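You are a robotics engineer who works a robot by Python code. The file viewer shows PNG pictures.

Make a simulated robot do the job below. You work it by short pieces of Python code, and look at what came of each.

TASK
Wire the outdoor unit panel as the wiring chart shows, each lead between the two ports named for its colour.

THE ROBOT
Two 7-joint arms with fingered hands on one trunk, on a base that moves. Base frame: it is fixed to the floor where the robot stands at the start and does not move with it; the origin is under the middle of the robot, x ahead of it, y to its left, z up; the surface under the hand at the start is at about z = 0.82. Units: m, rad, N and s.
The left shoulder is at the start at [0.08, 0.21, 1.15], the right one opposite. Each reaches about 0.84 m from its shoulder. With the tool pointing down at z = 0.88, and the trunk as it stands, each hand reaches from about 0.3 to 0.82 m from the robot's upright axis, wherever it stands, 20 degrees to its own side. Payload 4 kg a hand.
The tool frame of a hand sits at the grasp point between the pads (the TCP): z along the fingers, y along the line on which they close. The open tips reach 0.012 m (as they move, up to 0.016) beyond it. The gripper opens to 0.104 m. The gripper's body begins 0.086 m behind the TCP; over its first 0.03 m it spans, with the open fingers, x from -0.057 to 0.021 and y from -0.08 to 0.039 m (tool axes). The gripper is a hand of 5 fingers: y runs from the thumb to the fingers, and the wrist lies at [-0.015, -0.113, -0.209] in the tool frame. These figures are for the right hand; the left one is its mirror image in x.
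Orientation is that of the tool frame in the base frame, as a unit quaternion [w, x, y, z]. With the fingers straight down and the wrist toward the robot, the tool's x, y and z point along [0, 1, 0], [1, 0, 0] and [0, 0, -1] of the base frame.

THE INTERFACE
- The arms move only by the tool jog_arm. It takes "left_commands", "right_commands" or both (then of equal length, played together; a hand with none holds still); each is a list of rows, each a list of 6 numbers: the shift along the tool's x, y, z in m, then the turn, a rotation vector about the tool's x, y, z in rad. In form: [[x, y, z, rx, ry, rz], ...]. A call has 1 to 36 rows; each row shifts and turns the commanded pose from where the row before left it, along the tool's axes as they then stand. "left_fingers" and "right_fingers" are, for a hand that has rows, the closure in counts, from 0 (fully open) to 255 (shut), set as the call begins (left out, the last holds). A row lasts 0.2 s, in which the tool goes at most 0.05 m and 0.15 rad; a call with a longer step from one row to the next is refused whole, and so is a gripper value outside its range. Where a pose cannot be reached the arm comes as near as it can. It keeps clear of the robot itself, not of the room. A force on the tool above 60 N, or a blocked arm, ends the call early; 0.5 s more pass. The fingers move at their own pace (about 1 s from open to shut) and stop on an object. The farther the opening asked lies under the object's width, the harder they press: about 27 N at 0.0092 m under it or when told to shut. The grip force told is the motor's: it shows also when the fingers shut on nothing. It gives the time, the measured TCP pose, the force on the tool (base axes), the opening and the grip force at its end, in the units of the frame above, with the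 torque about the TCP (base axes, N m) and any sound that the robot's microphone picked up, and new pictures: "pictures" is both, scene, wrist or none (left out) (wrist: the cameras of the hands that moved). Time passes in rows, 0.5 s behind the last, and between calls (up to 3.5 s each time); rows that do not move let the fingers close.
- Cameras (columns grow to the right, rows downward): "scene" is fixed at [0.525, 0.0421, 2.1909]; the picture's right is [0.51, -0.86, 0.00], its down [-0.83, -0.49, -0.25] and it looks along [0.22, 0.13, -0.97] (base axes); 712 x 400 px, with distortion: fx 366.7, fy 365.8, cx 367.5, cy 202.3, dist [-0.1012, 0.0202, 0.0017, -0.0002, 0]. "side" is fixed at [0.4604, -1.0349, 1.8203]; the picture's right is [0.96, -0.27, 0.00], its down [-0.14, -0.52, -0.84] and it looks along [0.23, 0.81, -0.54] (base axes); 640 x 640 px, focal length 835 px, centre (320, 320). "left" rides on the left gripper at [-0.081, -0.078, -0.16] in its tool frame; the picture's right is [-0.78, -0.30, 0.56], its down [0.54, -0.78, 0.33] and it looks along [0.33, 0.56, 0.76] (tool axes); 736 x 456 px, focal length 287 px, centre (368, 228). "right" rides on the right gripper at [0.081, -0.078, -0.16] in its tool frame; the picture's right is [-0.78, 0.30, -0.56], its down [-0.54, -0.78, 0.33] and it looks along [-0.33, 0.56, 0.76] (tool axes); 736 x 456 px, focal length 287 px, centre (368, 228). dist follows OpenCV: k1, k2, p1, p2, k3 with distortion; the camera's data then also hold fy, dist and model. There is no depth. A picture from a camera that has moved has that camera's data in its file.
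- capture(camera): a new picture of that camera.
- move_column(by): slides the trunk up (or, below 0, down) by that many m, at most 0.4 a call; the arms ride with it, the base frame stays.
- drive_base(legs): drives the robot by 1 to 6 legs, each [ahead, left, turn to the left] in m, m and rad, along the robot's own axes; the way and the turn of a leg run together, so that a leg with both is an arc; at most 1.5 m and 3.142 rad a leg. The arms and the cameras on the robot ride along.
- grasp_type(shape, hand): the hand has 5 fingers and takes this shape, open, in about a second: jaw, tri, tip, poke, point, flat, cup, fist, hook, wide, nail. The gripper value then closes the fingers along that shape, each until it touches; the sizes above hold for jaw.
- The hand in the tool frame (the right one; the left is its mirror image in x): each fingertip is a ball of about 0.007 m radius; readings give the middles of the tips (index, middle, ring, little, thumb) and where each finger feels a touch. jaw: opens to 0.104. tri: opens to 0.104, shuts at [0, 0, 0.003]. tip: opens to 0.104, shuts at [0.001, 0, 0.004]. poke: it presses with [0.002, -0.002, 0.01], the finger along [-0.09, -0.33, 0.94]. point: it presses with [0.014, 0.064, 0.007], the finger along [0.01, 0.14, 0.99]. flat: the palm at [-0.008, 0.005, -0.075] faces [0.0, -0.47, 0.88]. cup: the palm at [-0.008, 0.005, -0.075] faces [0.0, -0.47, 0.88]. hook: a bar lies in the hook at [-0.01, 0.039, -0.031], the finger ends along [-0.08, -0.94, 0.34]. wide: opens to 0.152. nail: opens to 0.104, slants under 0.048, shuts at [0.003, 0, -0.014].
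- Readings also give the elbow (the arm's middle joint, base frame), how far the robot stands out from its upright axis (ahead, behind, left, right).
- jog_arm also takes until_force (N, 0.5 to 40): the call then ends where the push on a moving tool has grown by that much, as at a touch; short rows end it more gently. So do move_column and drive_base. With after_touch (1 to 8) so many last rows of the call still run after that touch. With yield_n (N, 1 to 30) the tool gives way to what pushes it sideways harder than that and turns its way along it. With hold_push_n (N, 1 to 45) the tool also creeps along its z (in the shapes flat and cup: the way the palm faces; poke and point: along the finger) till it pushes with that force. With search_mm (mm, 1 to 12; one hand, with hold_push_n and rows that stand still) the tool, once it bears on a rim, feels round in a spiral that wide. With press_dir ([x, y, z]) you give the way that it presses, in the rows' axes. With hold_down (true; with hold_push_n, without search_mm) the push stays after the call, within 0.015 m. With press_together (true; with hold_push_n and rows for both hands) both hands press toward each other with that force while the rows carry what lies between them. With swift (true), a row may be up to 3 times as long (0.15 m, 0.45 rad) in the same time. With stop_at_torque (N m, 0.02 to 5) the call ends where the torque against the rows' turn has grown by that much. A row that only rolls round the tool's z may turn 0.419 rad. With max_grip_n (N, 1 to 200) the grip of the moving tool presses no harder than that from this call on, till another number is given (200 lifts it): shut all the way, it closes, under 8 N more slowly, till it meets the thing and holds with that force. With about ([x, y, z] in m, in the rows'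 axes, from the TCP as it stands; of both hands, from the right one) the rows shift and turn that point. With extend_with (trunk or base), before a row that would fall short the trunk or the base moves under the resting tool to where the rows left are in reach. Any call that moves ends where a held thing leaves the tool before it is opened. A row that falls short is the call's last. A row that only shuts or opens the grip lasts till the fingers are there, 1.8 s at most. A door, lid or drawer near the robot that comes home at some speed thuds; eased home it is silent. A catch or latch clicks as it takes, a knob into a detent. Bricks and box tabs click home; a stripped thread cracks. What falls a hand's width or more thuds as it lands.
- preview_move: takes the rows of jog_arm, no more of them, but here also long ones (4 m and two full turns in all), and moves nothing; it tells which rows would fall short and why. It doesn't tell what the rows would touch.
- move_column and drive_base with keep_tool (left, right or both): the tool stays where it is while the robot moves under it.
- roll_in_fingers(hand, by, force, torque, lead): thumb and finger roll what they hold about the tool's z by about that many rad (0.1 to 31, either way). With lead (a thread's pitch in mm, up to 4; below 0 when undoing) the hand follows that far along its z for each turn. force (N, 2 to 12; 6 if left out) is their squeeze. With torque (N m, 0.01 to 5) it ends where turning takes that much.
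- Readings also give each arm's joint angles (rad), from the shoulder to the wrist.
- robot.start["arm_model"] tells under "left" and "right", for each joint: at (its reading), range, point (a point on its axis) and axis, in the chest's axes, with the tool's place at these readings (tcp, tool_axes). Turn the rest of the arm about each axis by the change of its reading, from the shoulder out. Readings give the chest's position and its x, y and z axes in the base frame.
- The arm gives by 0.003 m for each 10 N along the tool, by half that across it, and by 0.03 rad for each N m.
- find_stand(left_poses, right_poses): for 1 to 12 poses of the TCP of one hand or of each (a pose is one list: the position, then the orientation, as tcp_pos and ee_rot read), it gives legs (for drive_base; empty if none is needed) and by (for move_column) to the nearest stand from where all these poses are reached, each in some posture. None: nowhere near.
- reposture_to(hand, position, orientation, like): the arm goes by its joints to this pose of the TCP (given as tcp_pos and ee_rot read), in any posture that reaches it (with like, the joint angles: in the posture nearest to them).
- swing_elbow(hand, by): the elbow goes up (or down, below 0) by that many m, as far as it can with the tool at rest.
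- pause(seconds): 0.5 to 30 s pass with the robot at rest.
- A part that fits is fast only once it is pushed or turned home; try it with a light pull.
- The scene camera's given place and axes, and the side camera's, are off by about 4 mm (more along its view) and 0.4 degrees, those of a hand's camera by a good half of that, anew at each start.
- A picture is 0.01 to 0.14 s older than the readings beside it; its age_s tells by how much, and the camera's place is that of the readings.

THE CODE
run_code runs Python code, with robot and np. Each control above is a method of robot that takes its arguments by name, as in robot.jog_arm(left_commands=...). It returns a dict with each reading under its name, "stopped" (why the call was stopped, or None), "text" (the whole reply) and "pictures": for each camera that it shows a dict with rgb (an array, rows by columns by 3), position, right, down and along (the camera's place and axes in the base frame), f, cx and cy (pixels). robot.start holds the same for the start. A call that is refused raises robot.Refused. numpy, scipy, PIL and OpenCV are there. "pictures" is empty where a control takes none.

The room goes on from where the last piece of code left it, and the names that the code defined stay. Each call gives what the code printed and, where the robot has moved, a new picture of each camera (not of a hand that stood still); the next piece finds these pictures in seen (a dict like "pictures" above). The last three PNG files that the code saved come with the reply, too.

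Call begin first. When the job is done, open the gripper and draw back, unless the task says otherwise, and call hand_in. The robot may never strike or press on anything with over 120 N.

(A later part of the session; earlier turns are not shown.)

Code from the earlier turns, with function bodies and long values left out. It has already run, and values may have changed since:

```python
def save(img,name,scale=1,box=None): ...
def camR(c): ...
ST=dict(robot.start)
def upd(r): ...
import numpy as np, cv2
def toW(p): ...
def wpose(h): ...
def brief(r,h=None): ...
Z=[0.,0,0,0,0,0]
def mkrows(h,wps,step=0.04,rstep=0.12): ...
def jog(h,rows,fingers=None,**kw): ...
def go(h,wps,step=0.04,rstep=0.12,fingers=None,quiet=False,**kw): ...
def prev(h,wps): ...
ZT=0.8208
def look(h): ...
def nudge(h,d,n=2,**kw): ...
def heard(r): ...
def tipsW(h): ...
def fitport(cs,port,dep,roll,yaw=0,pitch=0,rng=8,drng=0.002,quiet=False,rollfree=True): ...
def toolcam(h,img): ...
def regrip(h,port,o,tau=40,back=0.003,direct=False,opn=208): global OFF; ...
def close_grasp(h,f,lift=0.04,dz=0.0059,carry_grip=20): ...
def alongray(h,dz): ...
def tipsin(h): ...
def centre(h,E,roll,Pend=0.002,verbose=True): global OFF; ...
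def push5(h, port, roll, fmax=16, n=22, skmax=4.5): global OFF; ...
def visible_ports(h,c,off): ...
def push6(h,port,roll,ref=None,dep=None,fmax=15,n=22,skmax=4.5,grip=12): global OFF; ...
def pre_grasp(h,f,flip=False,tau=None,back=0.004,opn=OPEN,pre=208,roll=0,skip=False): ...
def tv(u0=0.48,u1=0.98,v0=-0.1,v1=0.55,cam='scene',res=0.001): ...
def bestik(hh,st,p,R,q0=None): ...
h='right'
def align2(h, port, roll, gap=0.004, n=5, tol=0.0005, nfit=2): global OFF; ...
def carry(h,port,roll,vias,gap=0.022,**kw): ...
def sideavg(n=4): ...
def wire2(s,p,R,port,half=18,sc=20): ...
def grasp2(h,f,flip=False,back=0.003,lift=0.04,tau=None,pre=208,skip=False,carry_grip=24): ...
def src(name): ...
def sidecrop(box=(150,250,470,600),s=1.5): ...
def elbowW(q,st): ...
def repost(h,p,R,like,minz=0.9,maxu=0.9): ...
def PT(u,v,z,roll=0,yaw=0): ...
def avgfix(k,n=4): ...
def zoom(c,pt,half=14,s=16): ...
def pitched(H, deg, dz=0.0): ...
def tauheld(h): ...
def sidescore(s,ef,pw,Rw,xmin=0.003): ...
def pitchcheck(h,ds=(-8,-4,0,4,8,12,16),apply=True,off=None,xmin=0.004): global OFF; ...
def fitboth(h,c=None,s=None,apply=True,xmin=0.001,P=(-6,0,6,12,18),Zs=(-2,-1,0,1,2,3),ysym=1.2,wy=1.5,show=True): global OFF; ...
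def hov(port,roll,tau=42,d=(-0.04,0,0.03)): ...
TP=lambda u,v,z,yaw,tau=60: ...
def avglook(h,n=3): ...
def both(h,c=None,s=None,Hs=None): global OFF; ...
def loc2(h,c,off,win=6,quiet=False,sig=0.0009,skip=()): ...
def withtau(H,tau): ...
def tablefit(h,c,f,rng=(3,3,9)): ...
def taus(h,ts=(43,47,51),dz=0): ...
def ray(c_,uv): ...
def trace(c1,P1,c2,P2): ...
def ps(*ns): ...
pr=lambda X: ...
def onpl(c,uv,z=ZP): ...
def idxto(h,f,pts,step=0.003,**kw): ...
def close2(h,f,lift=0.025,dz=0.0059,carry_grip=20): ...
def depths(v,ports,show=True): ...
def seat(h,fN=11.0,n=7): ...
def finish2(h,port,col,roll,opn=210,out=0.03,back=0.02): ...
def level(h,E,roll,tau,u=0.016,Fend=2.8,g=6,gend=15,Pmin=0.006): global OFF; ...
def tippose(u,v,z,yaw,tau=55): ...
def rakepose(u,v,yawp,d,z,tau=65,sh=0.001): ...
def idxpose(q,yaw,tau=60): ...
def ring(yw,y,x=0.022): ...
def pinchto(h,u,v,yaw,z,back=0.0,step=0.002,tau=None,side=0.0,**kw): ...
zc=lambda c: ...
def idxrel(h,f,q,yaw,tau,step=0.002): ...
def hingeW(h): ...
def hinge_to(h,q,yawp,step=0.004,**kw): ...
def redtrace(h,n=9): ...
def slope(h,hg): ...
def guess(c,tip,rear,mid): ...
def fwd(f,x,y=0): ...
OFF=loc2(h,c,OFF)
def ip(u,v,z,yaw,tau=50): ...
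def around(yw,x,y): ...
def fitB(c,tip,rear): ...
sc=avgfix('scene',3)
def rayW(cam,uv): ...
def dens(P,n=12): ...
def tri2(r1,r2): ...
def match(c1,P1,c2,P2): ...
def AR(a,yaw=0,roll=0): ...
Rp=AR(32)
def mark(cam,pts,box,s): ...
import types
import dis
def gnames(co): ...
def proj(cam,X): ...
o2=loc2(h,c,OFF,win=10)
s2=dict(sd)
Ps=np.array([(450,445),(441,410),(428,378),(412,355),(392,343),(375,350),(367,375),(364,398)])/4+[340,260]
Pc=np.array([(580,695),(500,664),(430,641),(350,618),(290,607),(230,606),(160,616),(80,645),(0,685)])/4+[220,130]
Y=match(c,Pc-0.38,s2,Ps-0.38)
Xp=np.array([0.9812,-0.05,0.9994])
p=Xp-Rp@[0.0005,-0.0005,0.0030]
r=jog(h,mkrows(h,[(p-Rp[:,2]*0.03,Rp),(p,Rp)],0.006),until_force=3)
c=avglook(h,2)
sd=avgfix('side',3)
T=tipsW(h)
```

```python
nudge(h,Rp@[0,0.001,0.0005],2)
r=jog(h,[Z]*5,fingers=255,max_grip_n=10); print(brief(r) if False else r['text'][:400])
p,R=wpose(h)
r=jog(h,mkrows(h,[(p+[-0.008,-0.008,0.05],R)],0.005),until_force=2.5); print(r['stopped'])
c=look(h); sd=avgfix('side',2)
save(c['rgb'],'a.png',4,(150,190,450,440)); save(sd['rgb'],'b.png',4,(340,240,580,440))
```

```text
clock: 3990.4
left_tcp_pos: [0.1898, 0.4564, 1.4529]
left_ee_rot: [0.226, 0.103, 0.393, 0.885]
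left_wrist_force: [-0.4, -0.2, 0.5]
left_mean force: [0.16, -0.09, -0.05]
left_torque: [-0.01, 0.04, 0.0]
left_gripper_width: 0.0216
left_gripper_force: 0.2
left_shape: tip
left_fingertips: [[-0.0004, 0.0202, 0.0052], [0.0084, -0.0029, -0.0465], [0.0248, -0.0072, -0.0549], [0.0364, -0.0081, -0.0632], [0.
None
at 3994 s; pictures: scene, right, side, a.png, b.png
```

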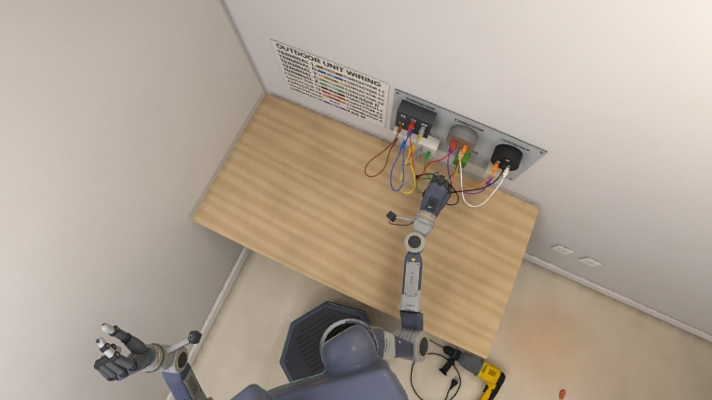

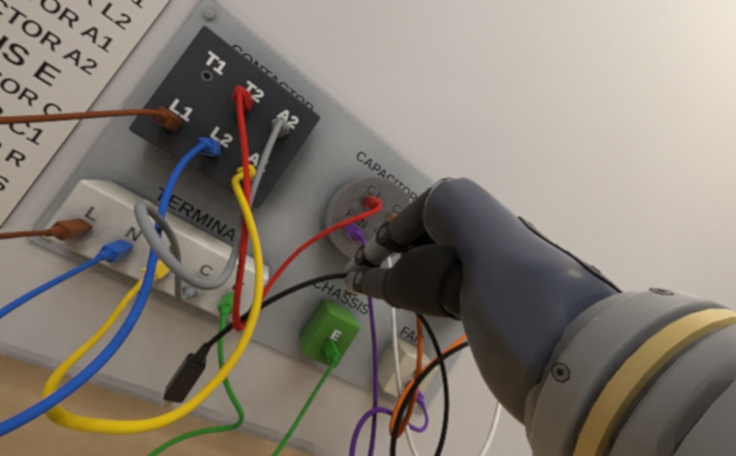

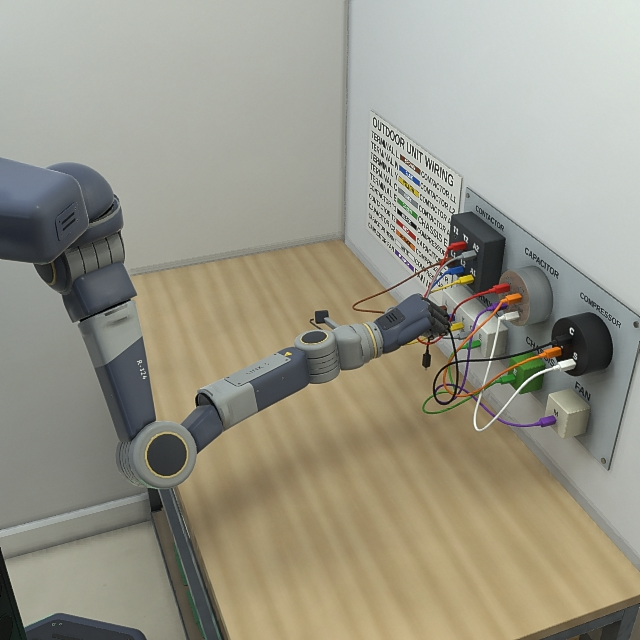

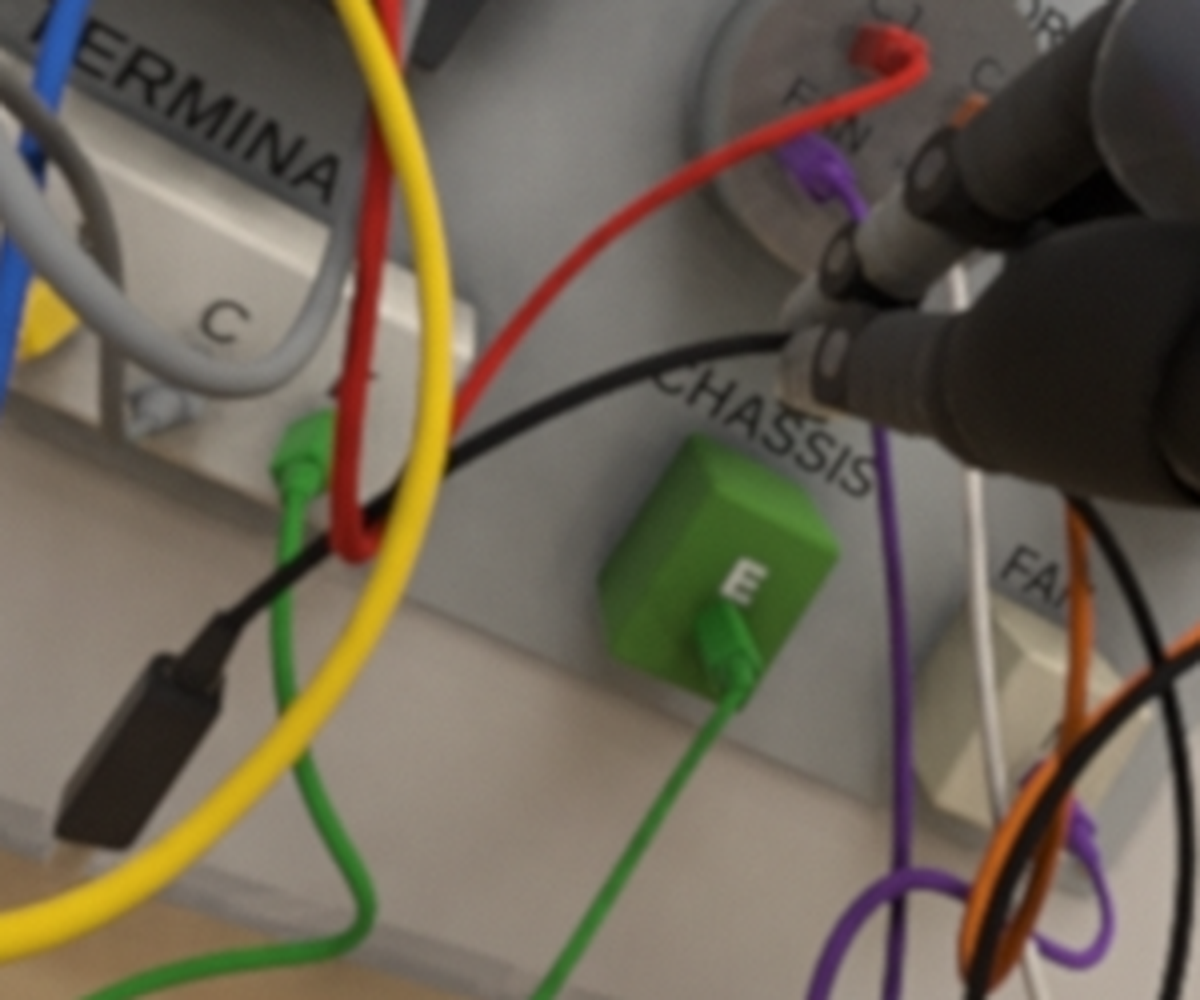

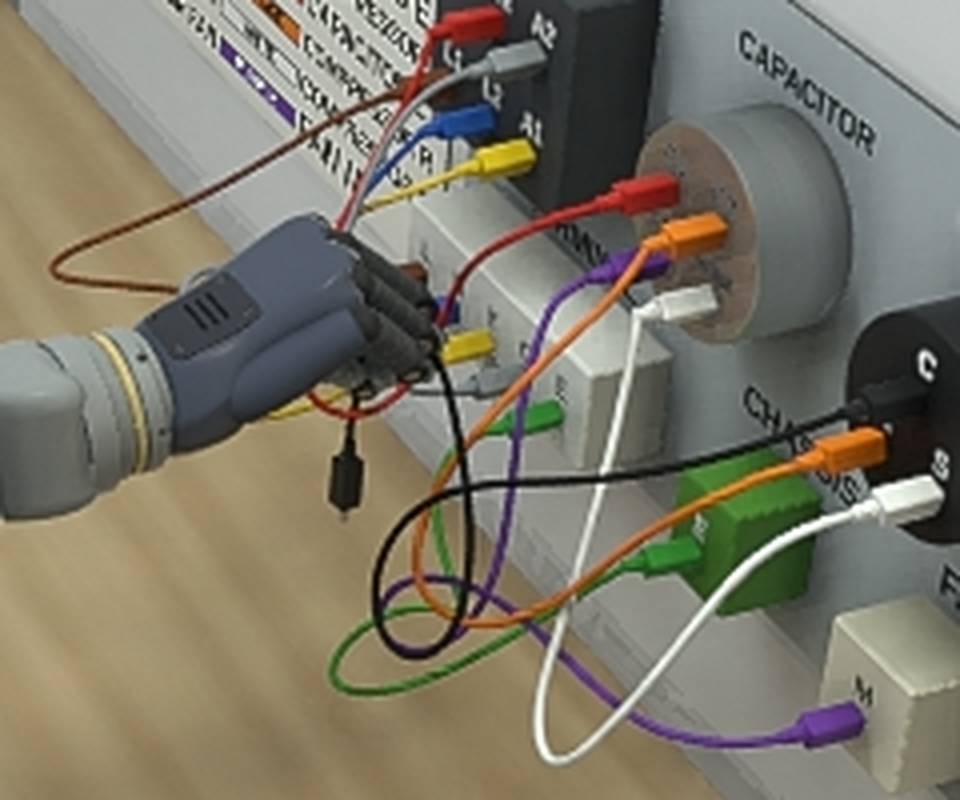

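```python
p,R=wpose(h); print(p)
w=[(np.array([0.968,-0.05,1.10]),R),(np.array([0.965,-0.045,1.16]),R)]
print(prev(h,w)['text'].split('\n')[0])
r=jog(h,mkrows(h,w,0.005),until_force=2.5); print(r['stopped'],ST[h+'_joint angles'])
c=look(h); sd=avgfix('side',2)
save(c['rgb'],'a.png',3,(100,150,500,456)); save(sd['rgb'],'b.png',4,(340,220,580,440))
```

```text
[ 0.9744 -0.0592  1.0513]
every row is in reach
None [-1.051, -0.932, 1.62, 1.813, -0.508, -0.607, 1.382]
at 3999 s; pictures: scene, right, side, a.png, b.png
```

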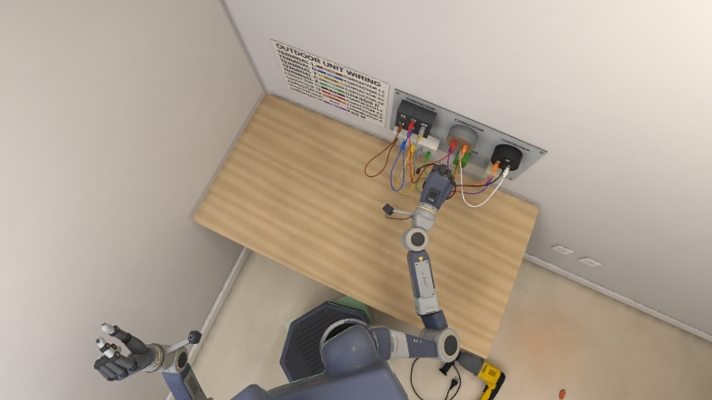

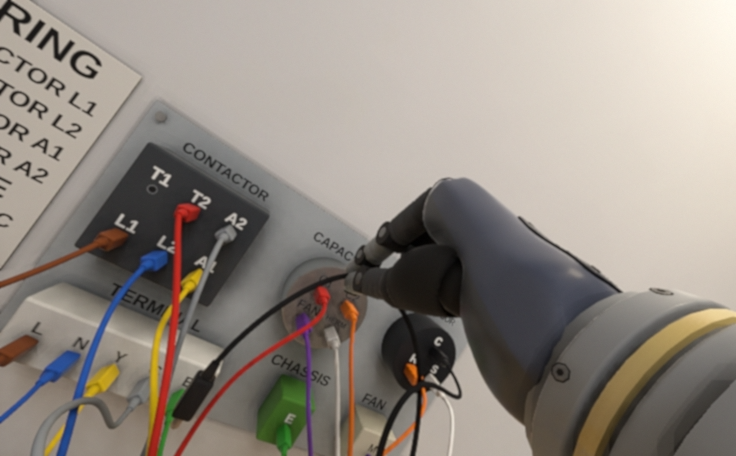

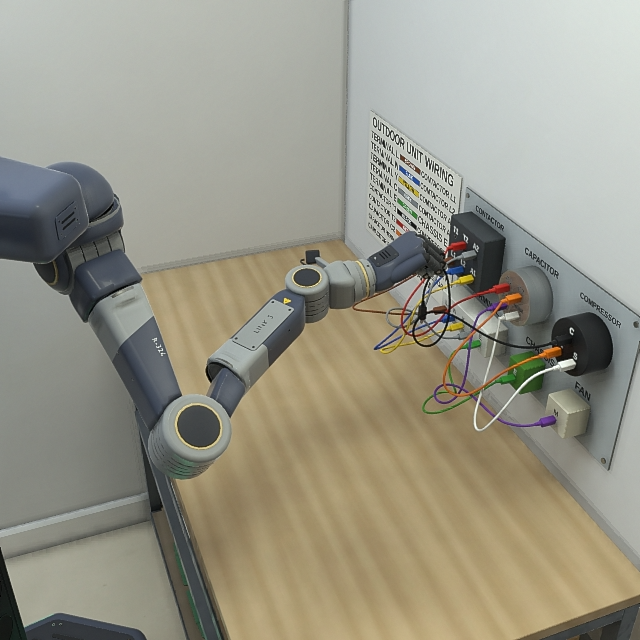

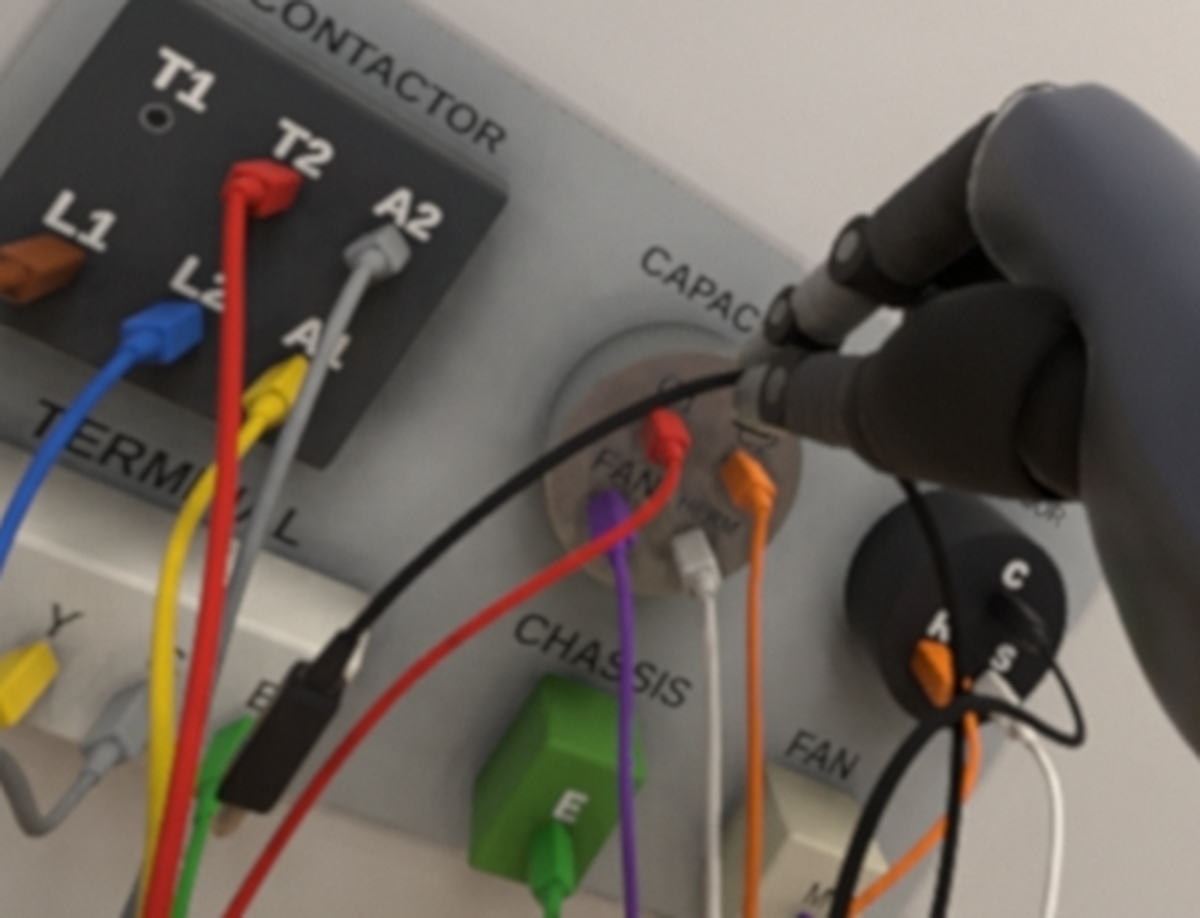

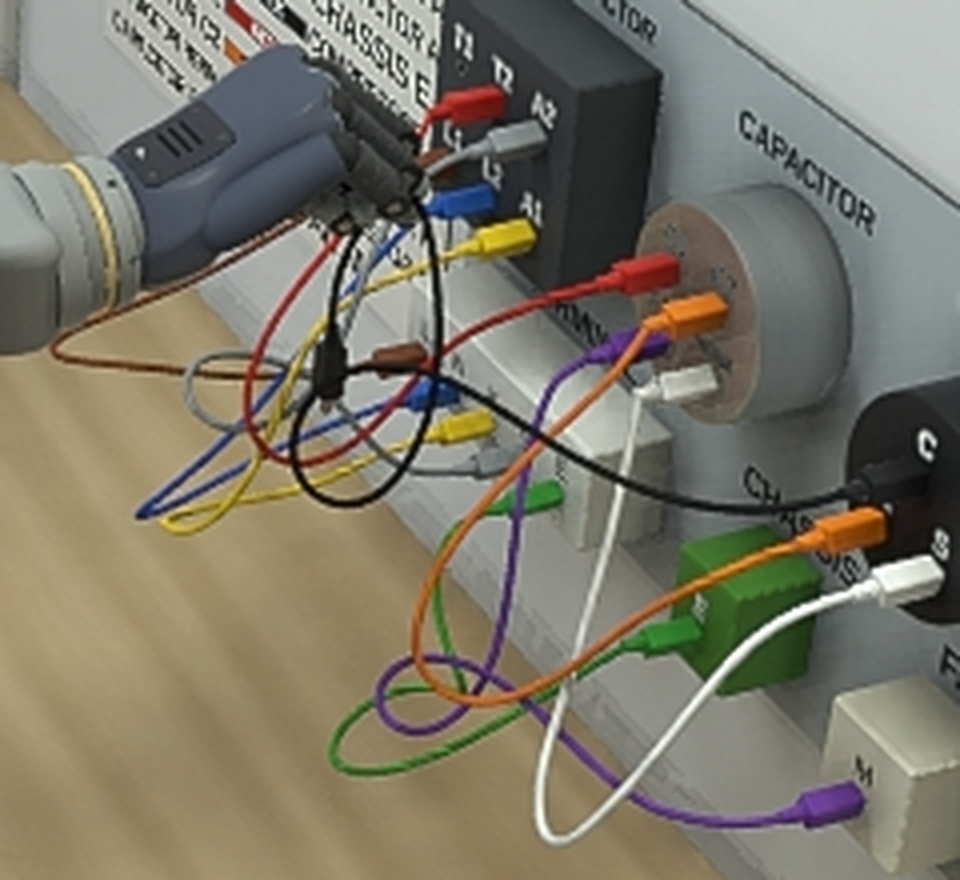

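```python
p,R=wpose(h)
R2=AR(50)
w=[(np.array([0.93,-0.065,1.17]),R),(np.array([0.84,-0.085,1.14]),AR(40)),(np.array([0.81,-0.09,1.03]),R2)]
print(prev(h,w+[(np.array([0.79,-0.10,0.94]),R2),(np.array([0.79,-0.13,0.86]),R2)])['text'].split('\n')[0])
r=jog(h,mkrows(h,w,0.005,0.03),until_force=2.5); print(r['stopped'],ST[h+'_joint angles'],wpose(h)[0])
c=look(h); sd=avgfix('side',2)
save(sd['rgb'],'b.png',4,(300,260,600,500))
```

```text
every row is in reach
None [-0.267, -0.834, 1.047, 2.103, -0.295, -0.463, 1.028] [ 0.8105 -0.0898  1.0303]
at 4012 s; pictures: scene, right, side, b.png
```

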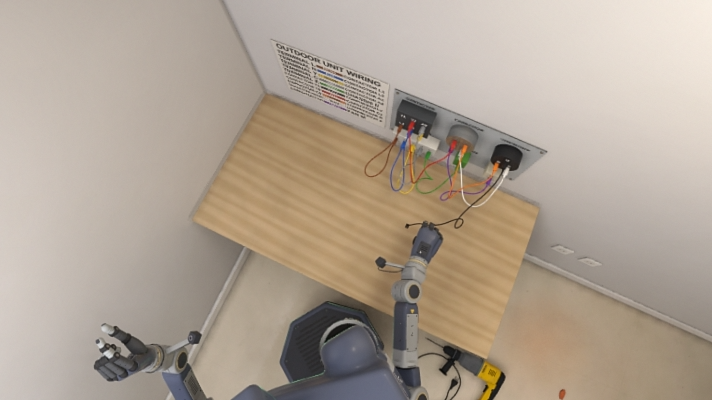

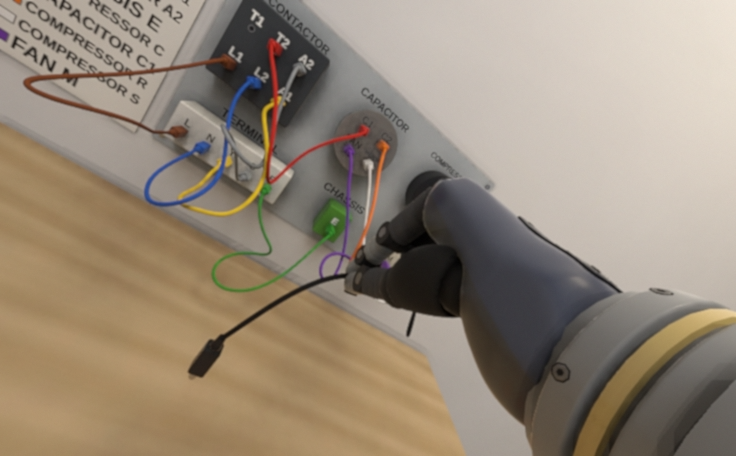

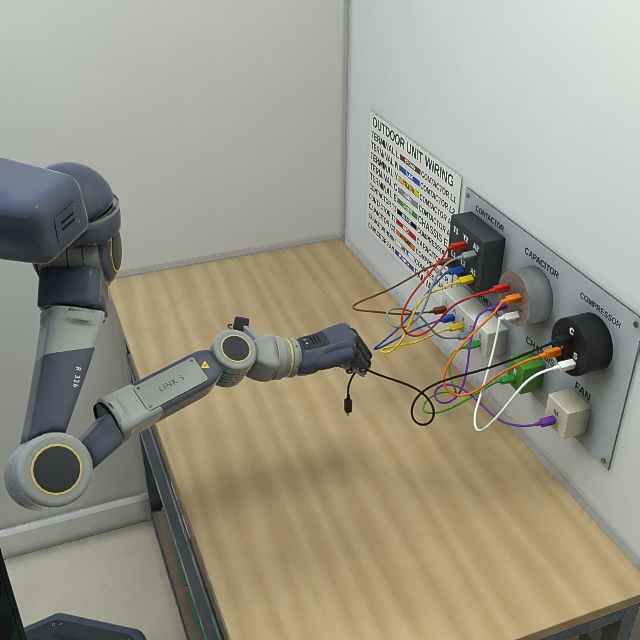

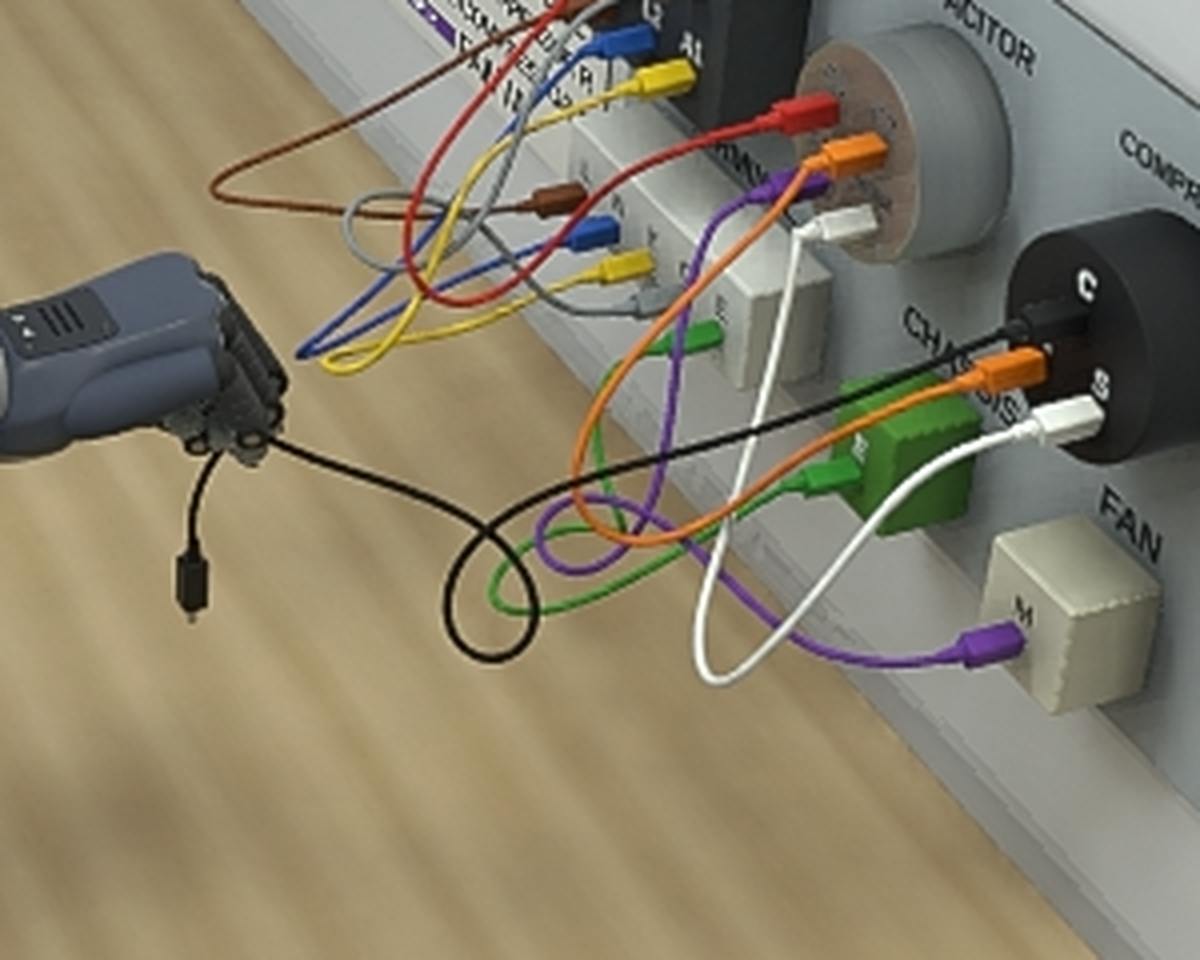

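```python
tipW,e1=tri2(rayW(c,(190,378)),rayW(sd,(348,415))); hW,e2=tri2(rayW(c,(224,337)),rayW(sd,(348,395.5)))
p,R=wpose(h); print(tipW,hW,e1,e2,tipW-p)
dz=tipW[2]-ZT
w=[(p+[-0.005,0,-dz+0.001],R)]
r=jog(h,mkrows(h,w,0.005,0.03),until_force=2.5); print(r['stopped'],ST[h+'_joint angles'],wpose(h)[0])
c=look(h); sd=avgfix('side',2)
save(sd['rgb'],'b.png',4,(300,300,600,520)); save(c['rgb'],'a.png',4,(140,220,440,440))
```

```text
[ 0.8102 -0.0351  0.8958] [ 0.8095 -0.0367  0.9408] 0.0015586698955071517 0.0002806313383922252 [-0.0004  0.0547 -0.1347]
None [-0.017, -0.646, 0.853, 1.915, -0.508, -0.223, 1.009] [ 0.8052 -0.0898  0.9579]
at 4016 s; pictures: scene, right, side, b.png, a.png
```

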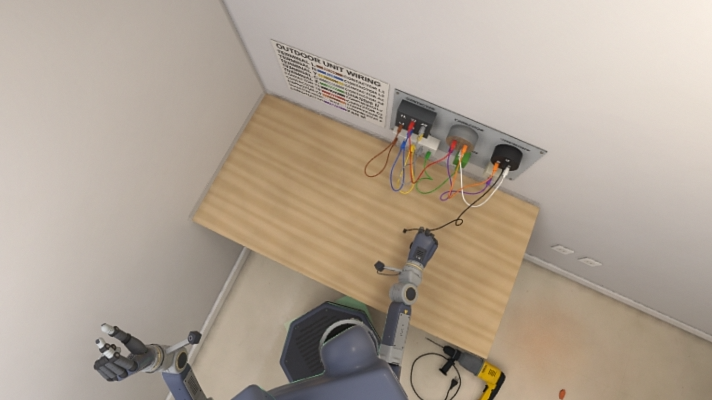

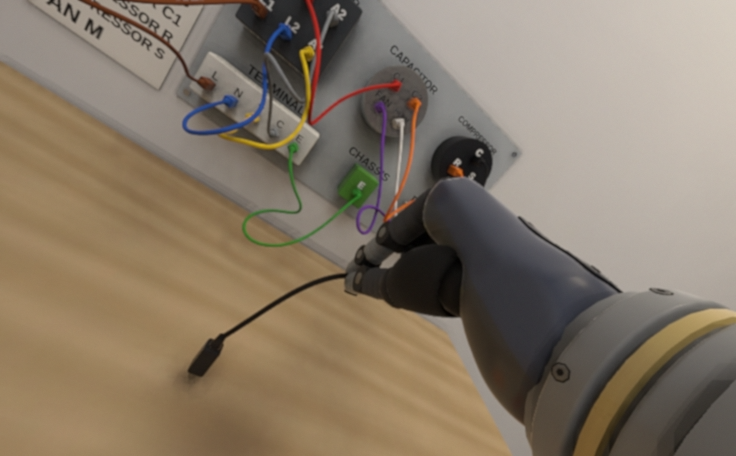

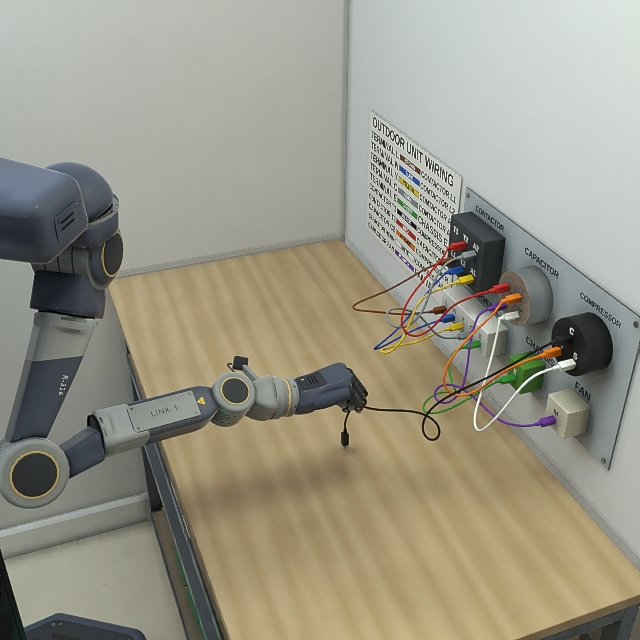

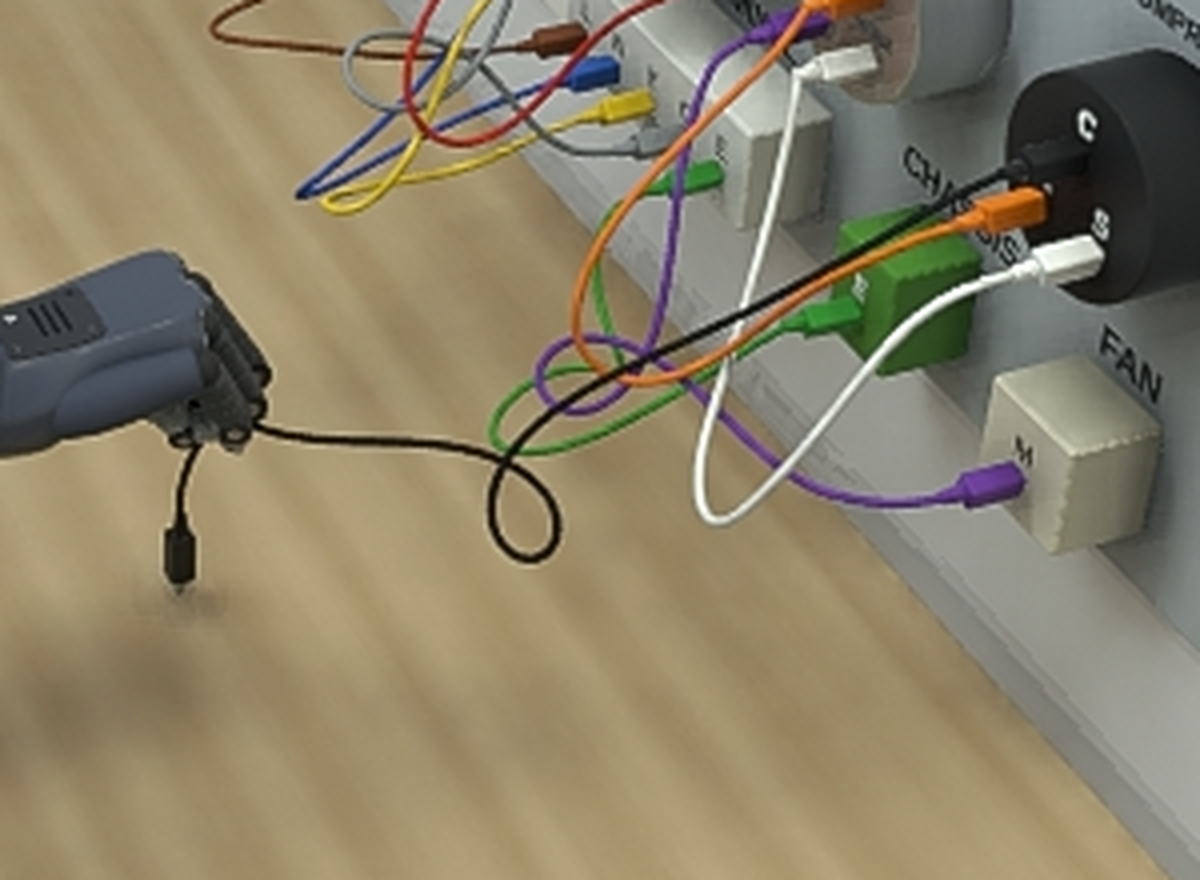

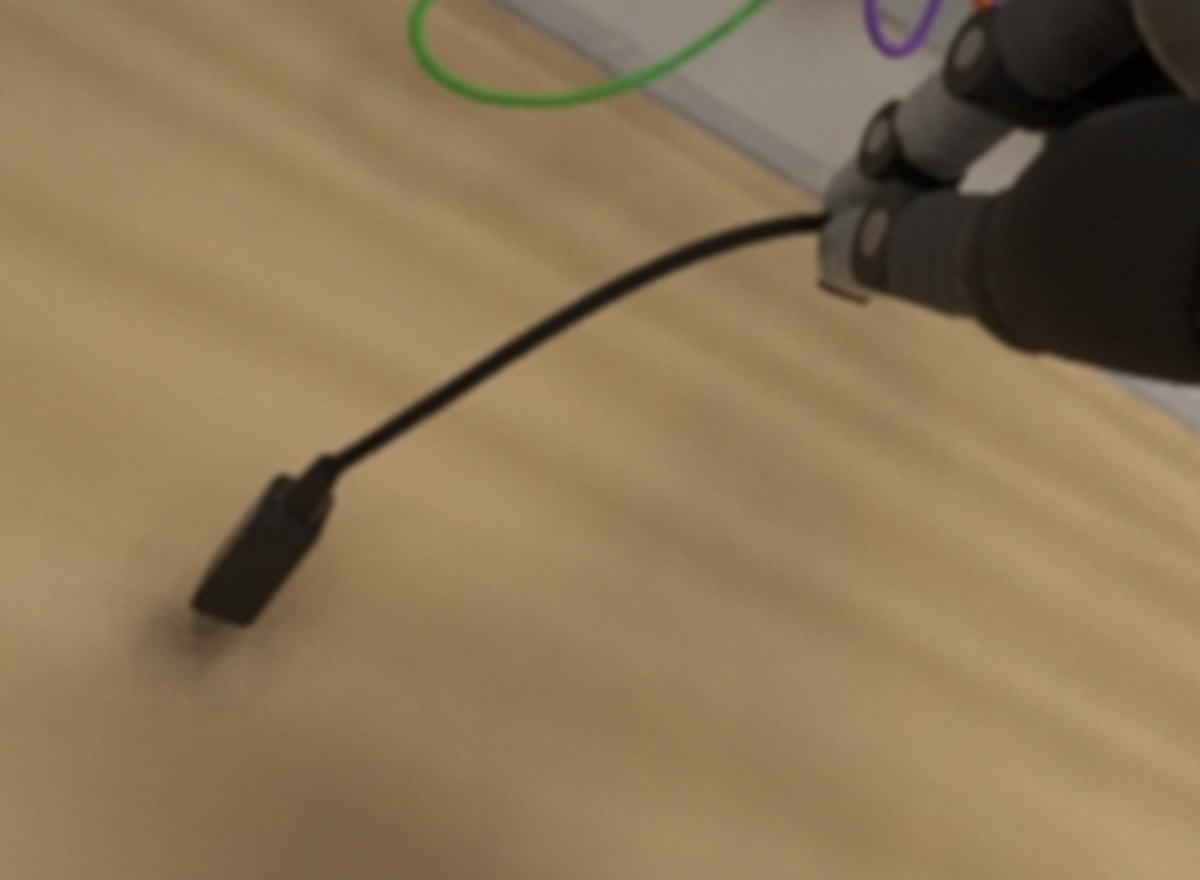

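```python
p,R=wpose(h)
w=[(p+[-0.002,-0.002,-0.008],R),(p+[-0.02,-0.025,-0.022],R),(p+[-0.03,-0.04,-0.05],R),(p+[-0.032,-0.05,-0.08],R)]
print(prev(h,w)['text'].split('\n')[0])
r=jog(h,mkrows(h,w,0.004,0.03),until_force=2.5); print(r['stopped'],ST[h+'_joint angles'],wpose(h)[0])
c=look(h); print(toW(ST[h+'_mean force'])); sd=avgfix('side',2)
save(sd['rgb'],'b.png',4,(300,300,600,520)); save(c['rgb'],'a.png',4,(140,180,440,400))
```

```text
every row is in reach
None [0.304, -0.559, 0.778, 1.634, -0.63, 0.194, 0.984] [ 0.775  -0.1409  0.8774]
[ 0.1702 -0.1074  0.24  ]
at 4023 s; pictures: scene, right, side, b.png, a.png
```

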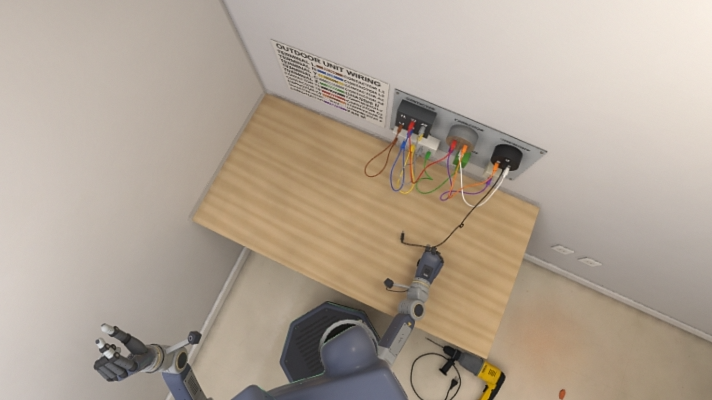

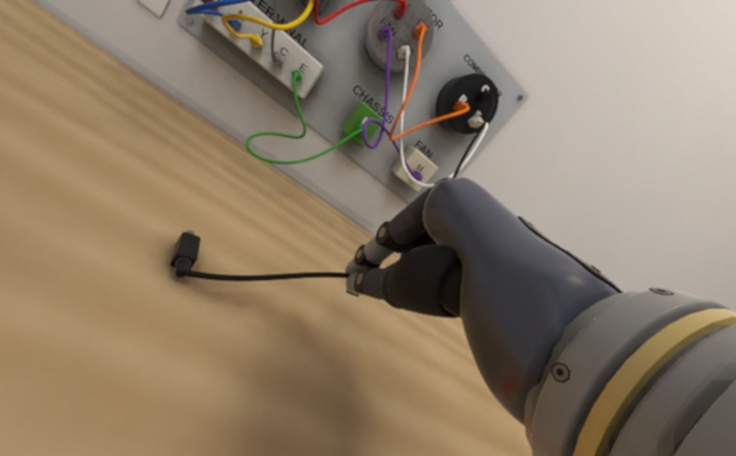

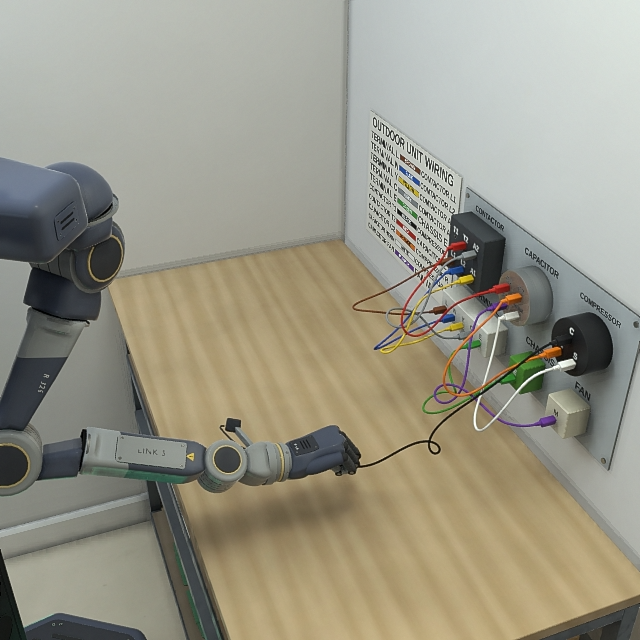

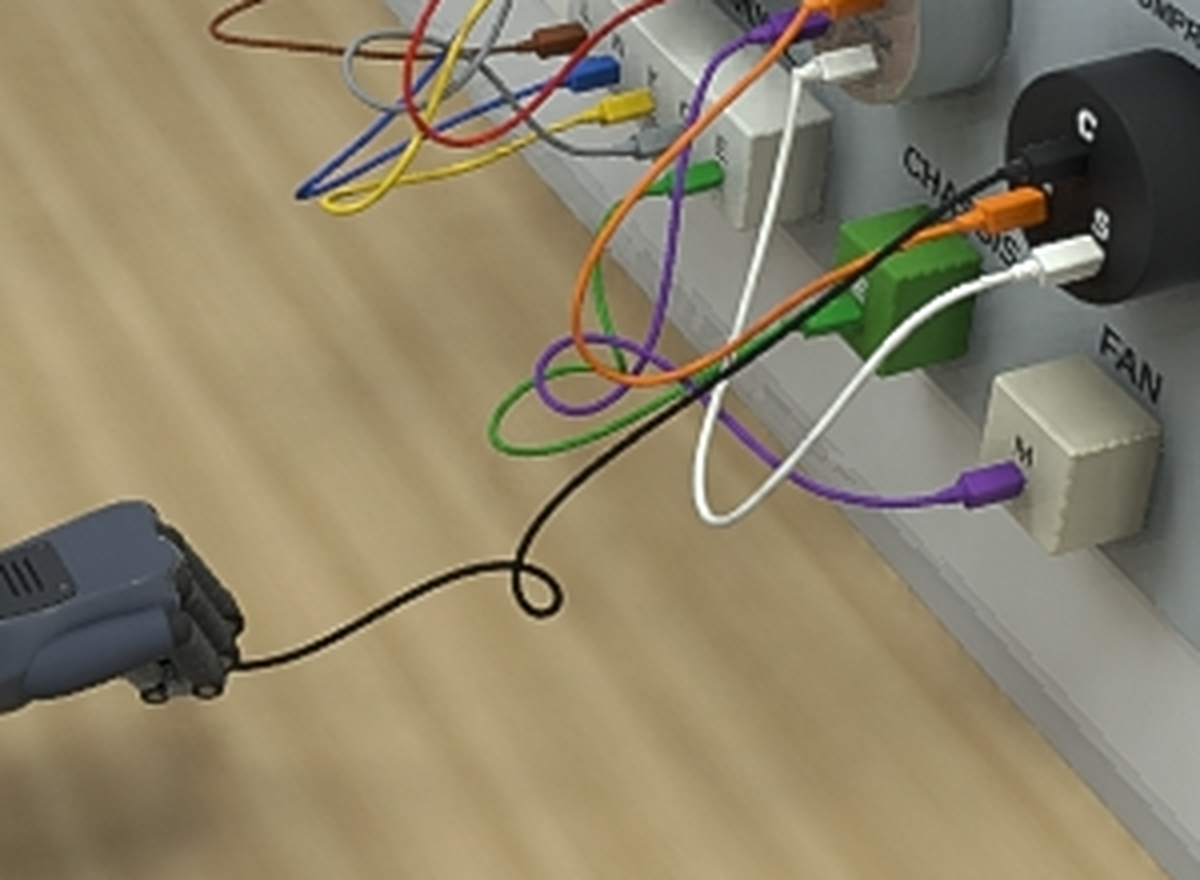

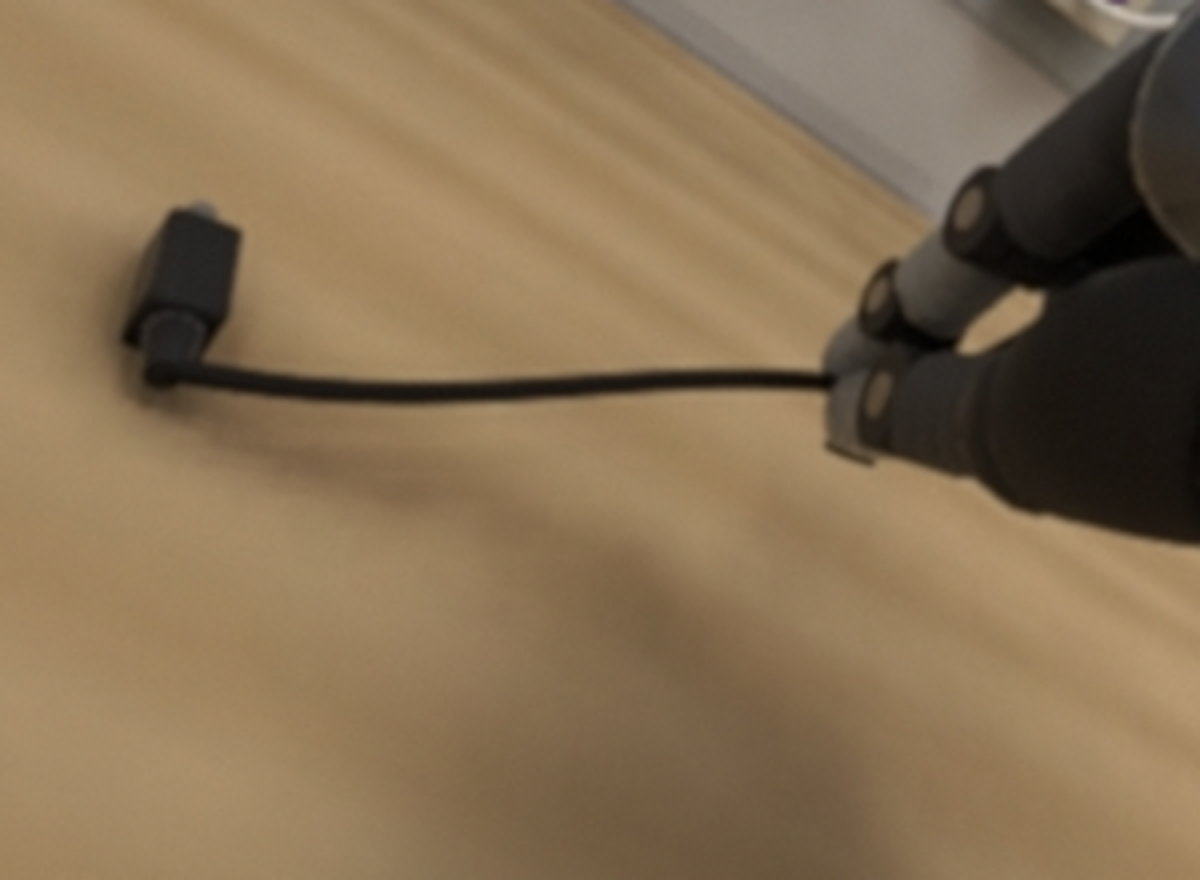

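```python
for k in range(3):
    p,R=wpose(h)
    r=jog(h,mkrows(h,[(p+[-0.007,0.003,-0.007],R)],0.003,0.03),until_force=1.5)
    upd(robot.pause(seconds=0.8)); F=toW(ST[h+'_mean force']); print(r['stopped'],wpose(h)[0],F.round(2))
    if np.linalg.norm(F)>1.0: break
c=look(h); sd=avgfix('side',2)
save(sd['rgb'],'b.png',4,(300,300,600,520))
```

```text
None [ 0.7674 -0.1372  0.8701] [0.16 0.22 0.34]
None [ 0.7587 -0.1335  0.8632] [ 0.34 -0.24  0.04]
None [ 0.7528 -0.1313  0.8548] [ 0.31 -0.23  0.27]
at 4030 s; pictures: scene, right, side, b.png
```

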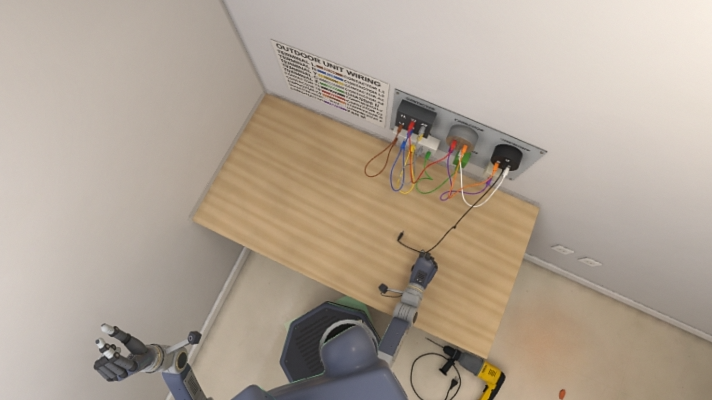

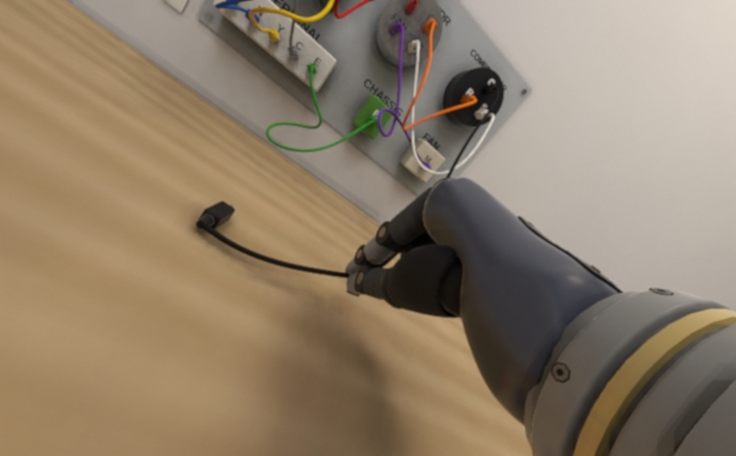

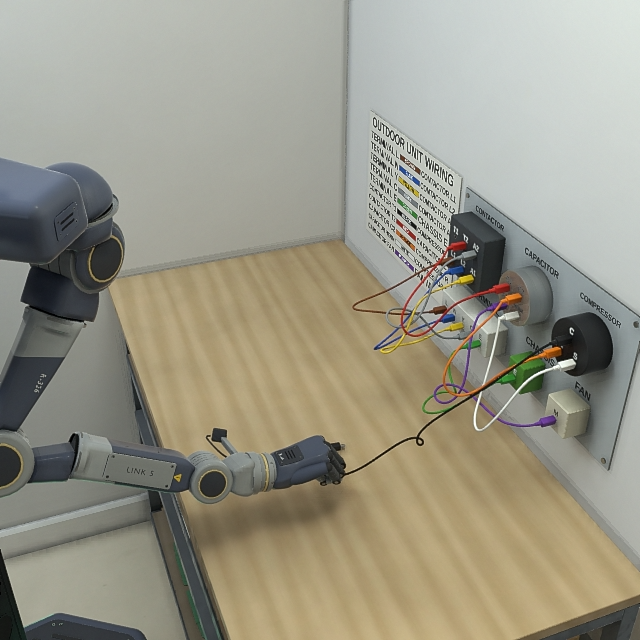

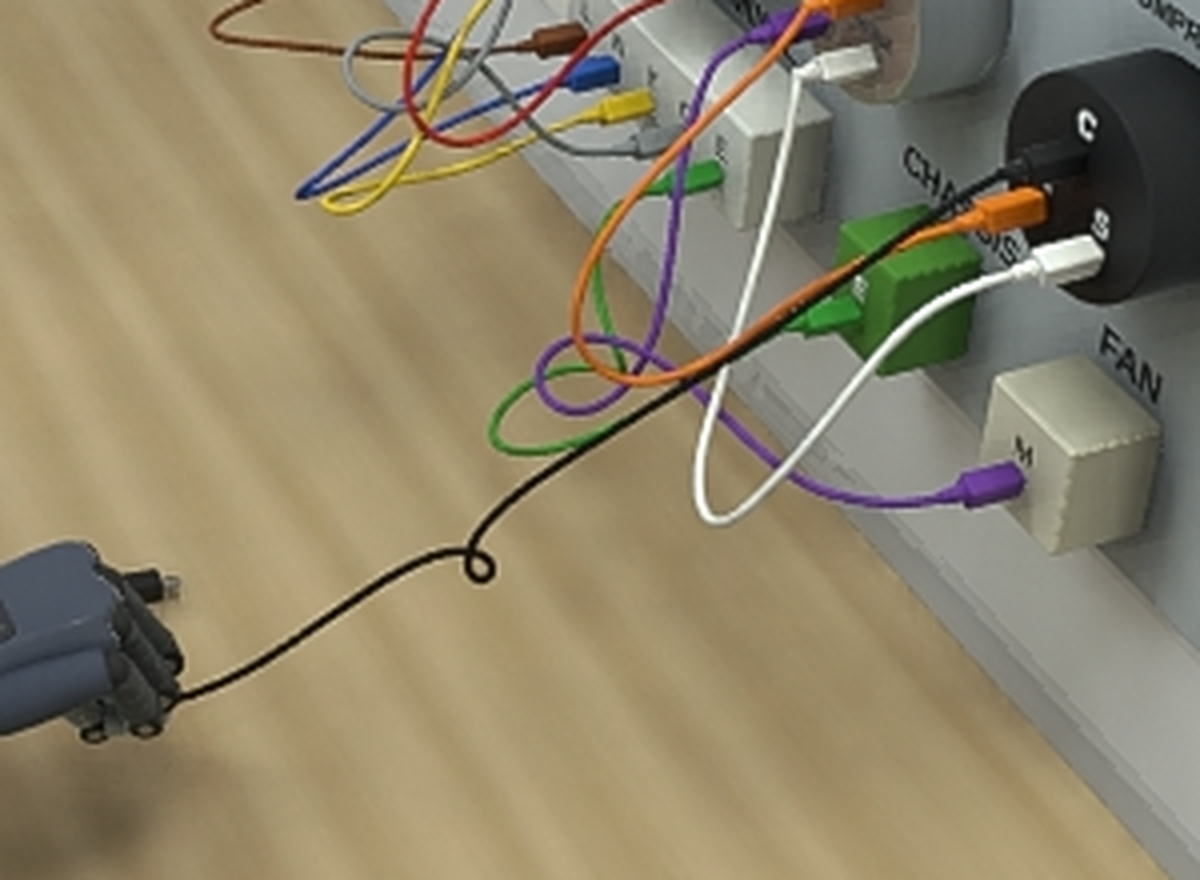

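```python
p,R=wpose(h)
w=[(np.array([0.785,-0.135,0.865]),R),(np.array([0.80,-0.135,0.862]),R)]
r=jog(h,mkrows(h,w,0.004,0.03),until_force=2.5); print(r['stopped'],wpose(h)[0])
jog(h,[Z]*3,fingers=255,max_grip_n=2)
r=jog(h,[Z]*6,fingers=190); print(heard(r) if True else '')
sd=avgfix('side',2); c=look(h)
save(sd['rgb'],'b.png',4,(300,300,600,520))
```

```text
None [ 0.7996 -0.1339  0.8624]
[]
at 4037 s; pictures: scene, right, side, b.png
```

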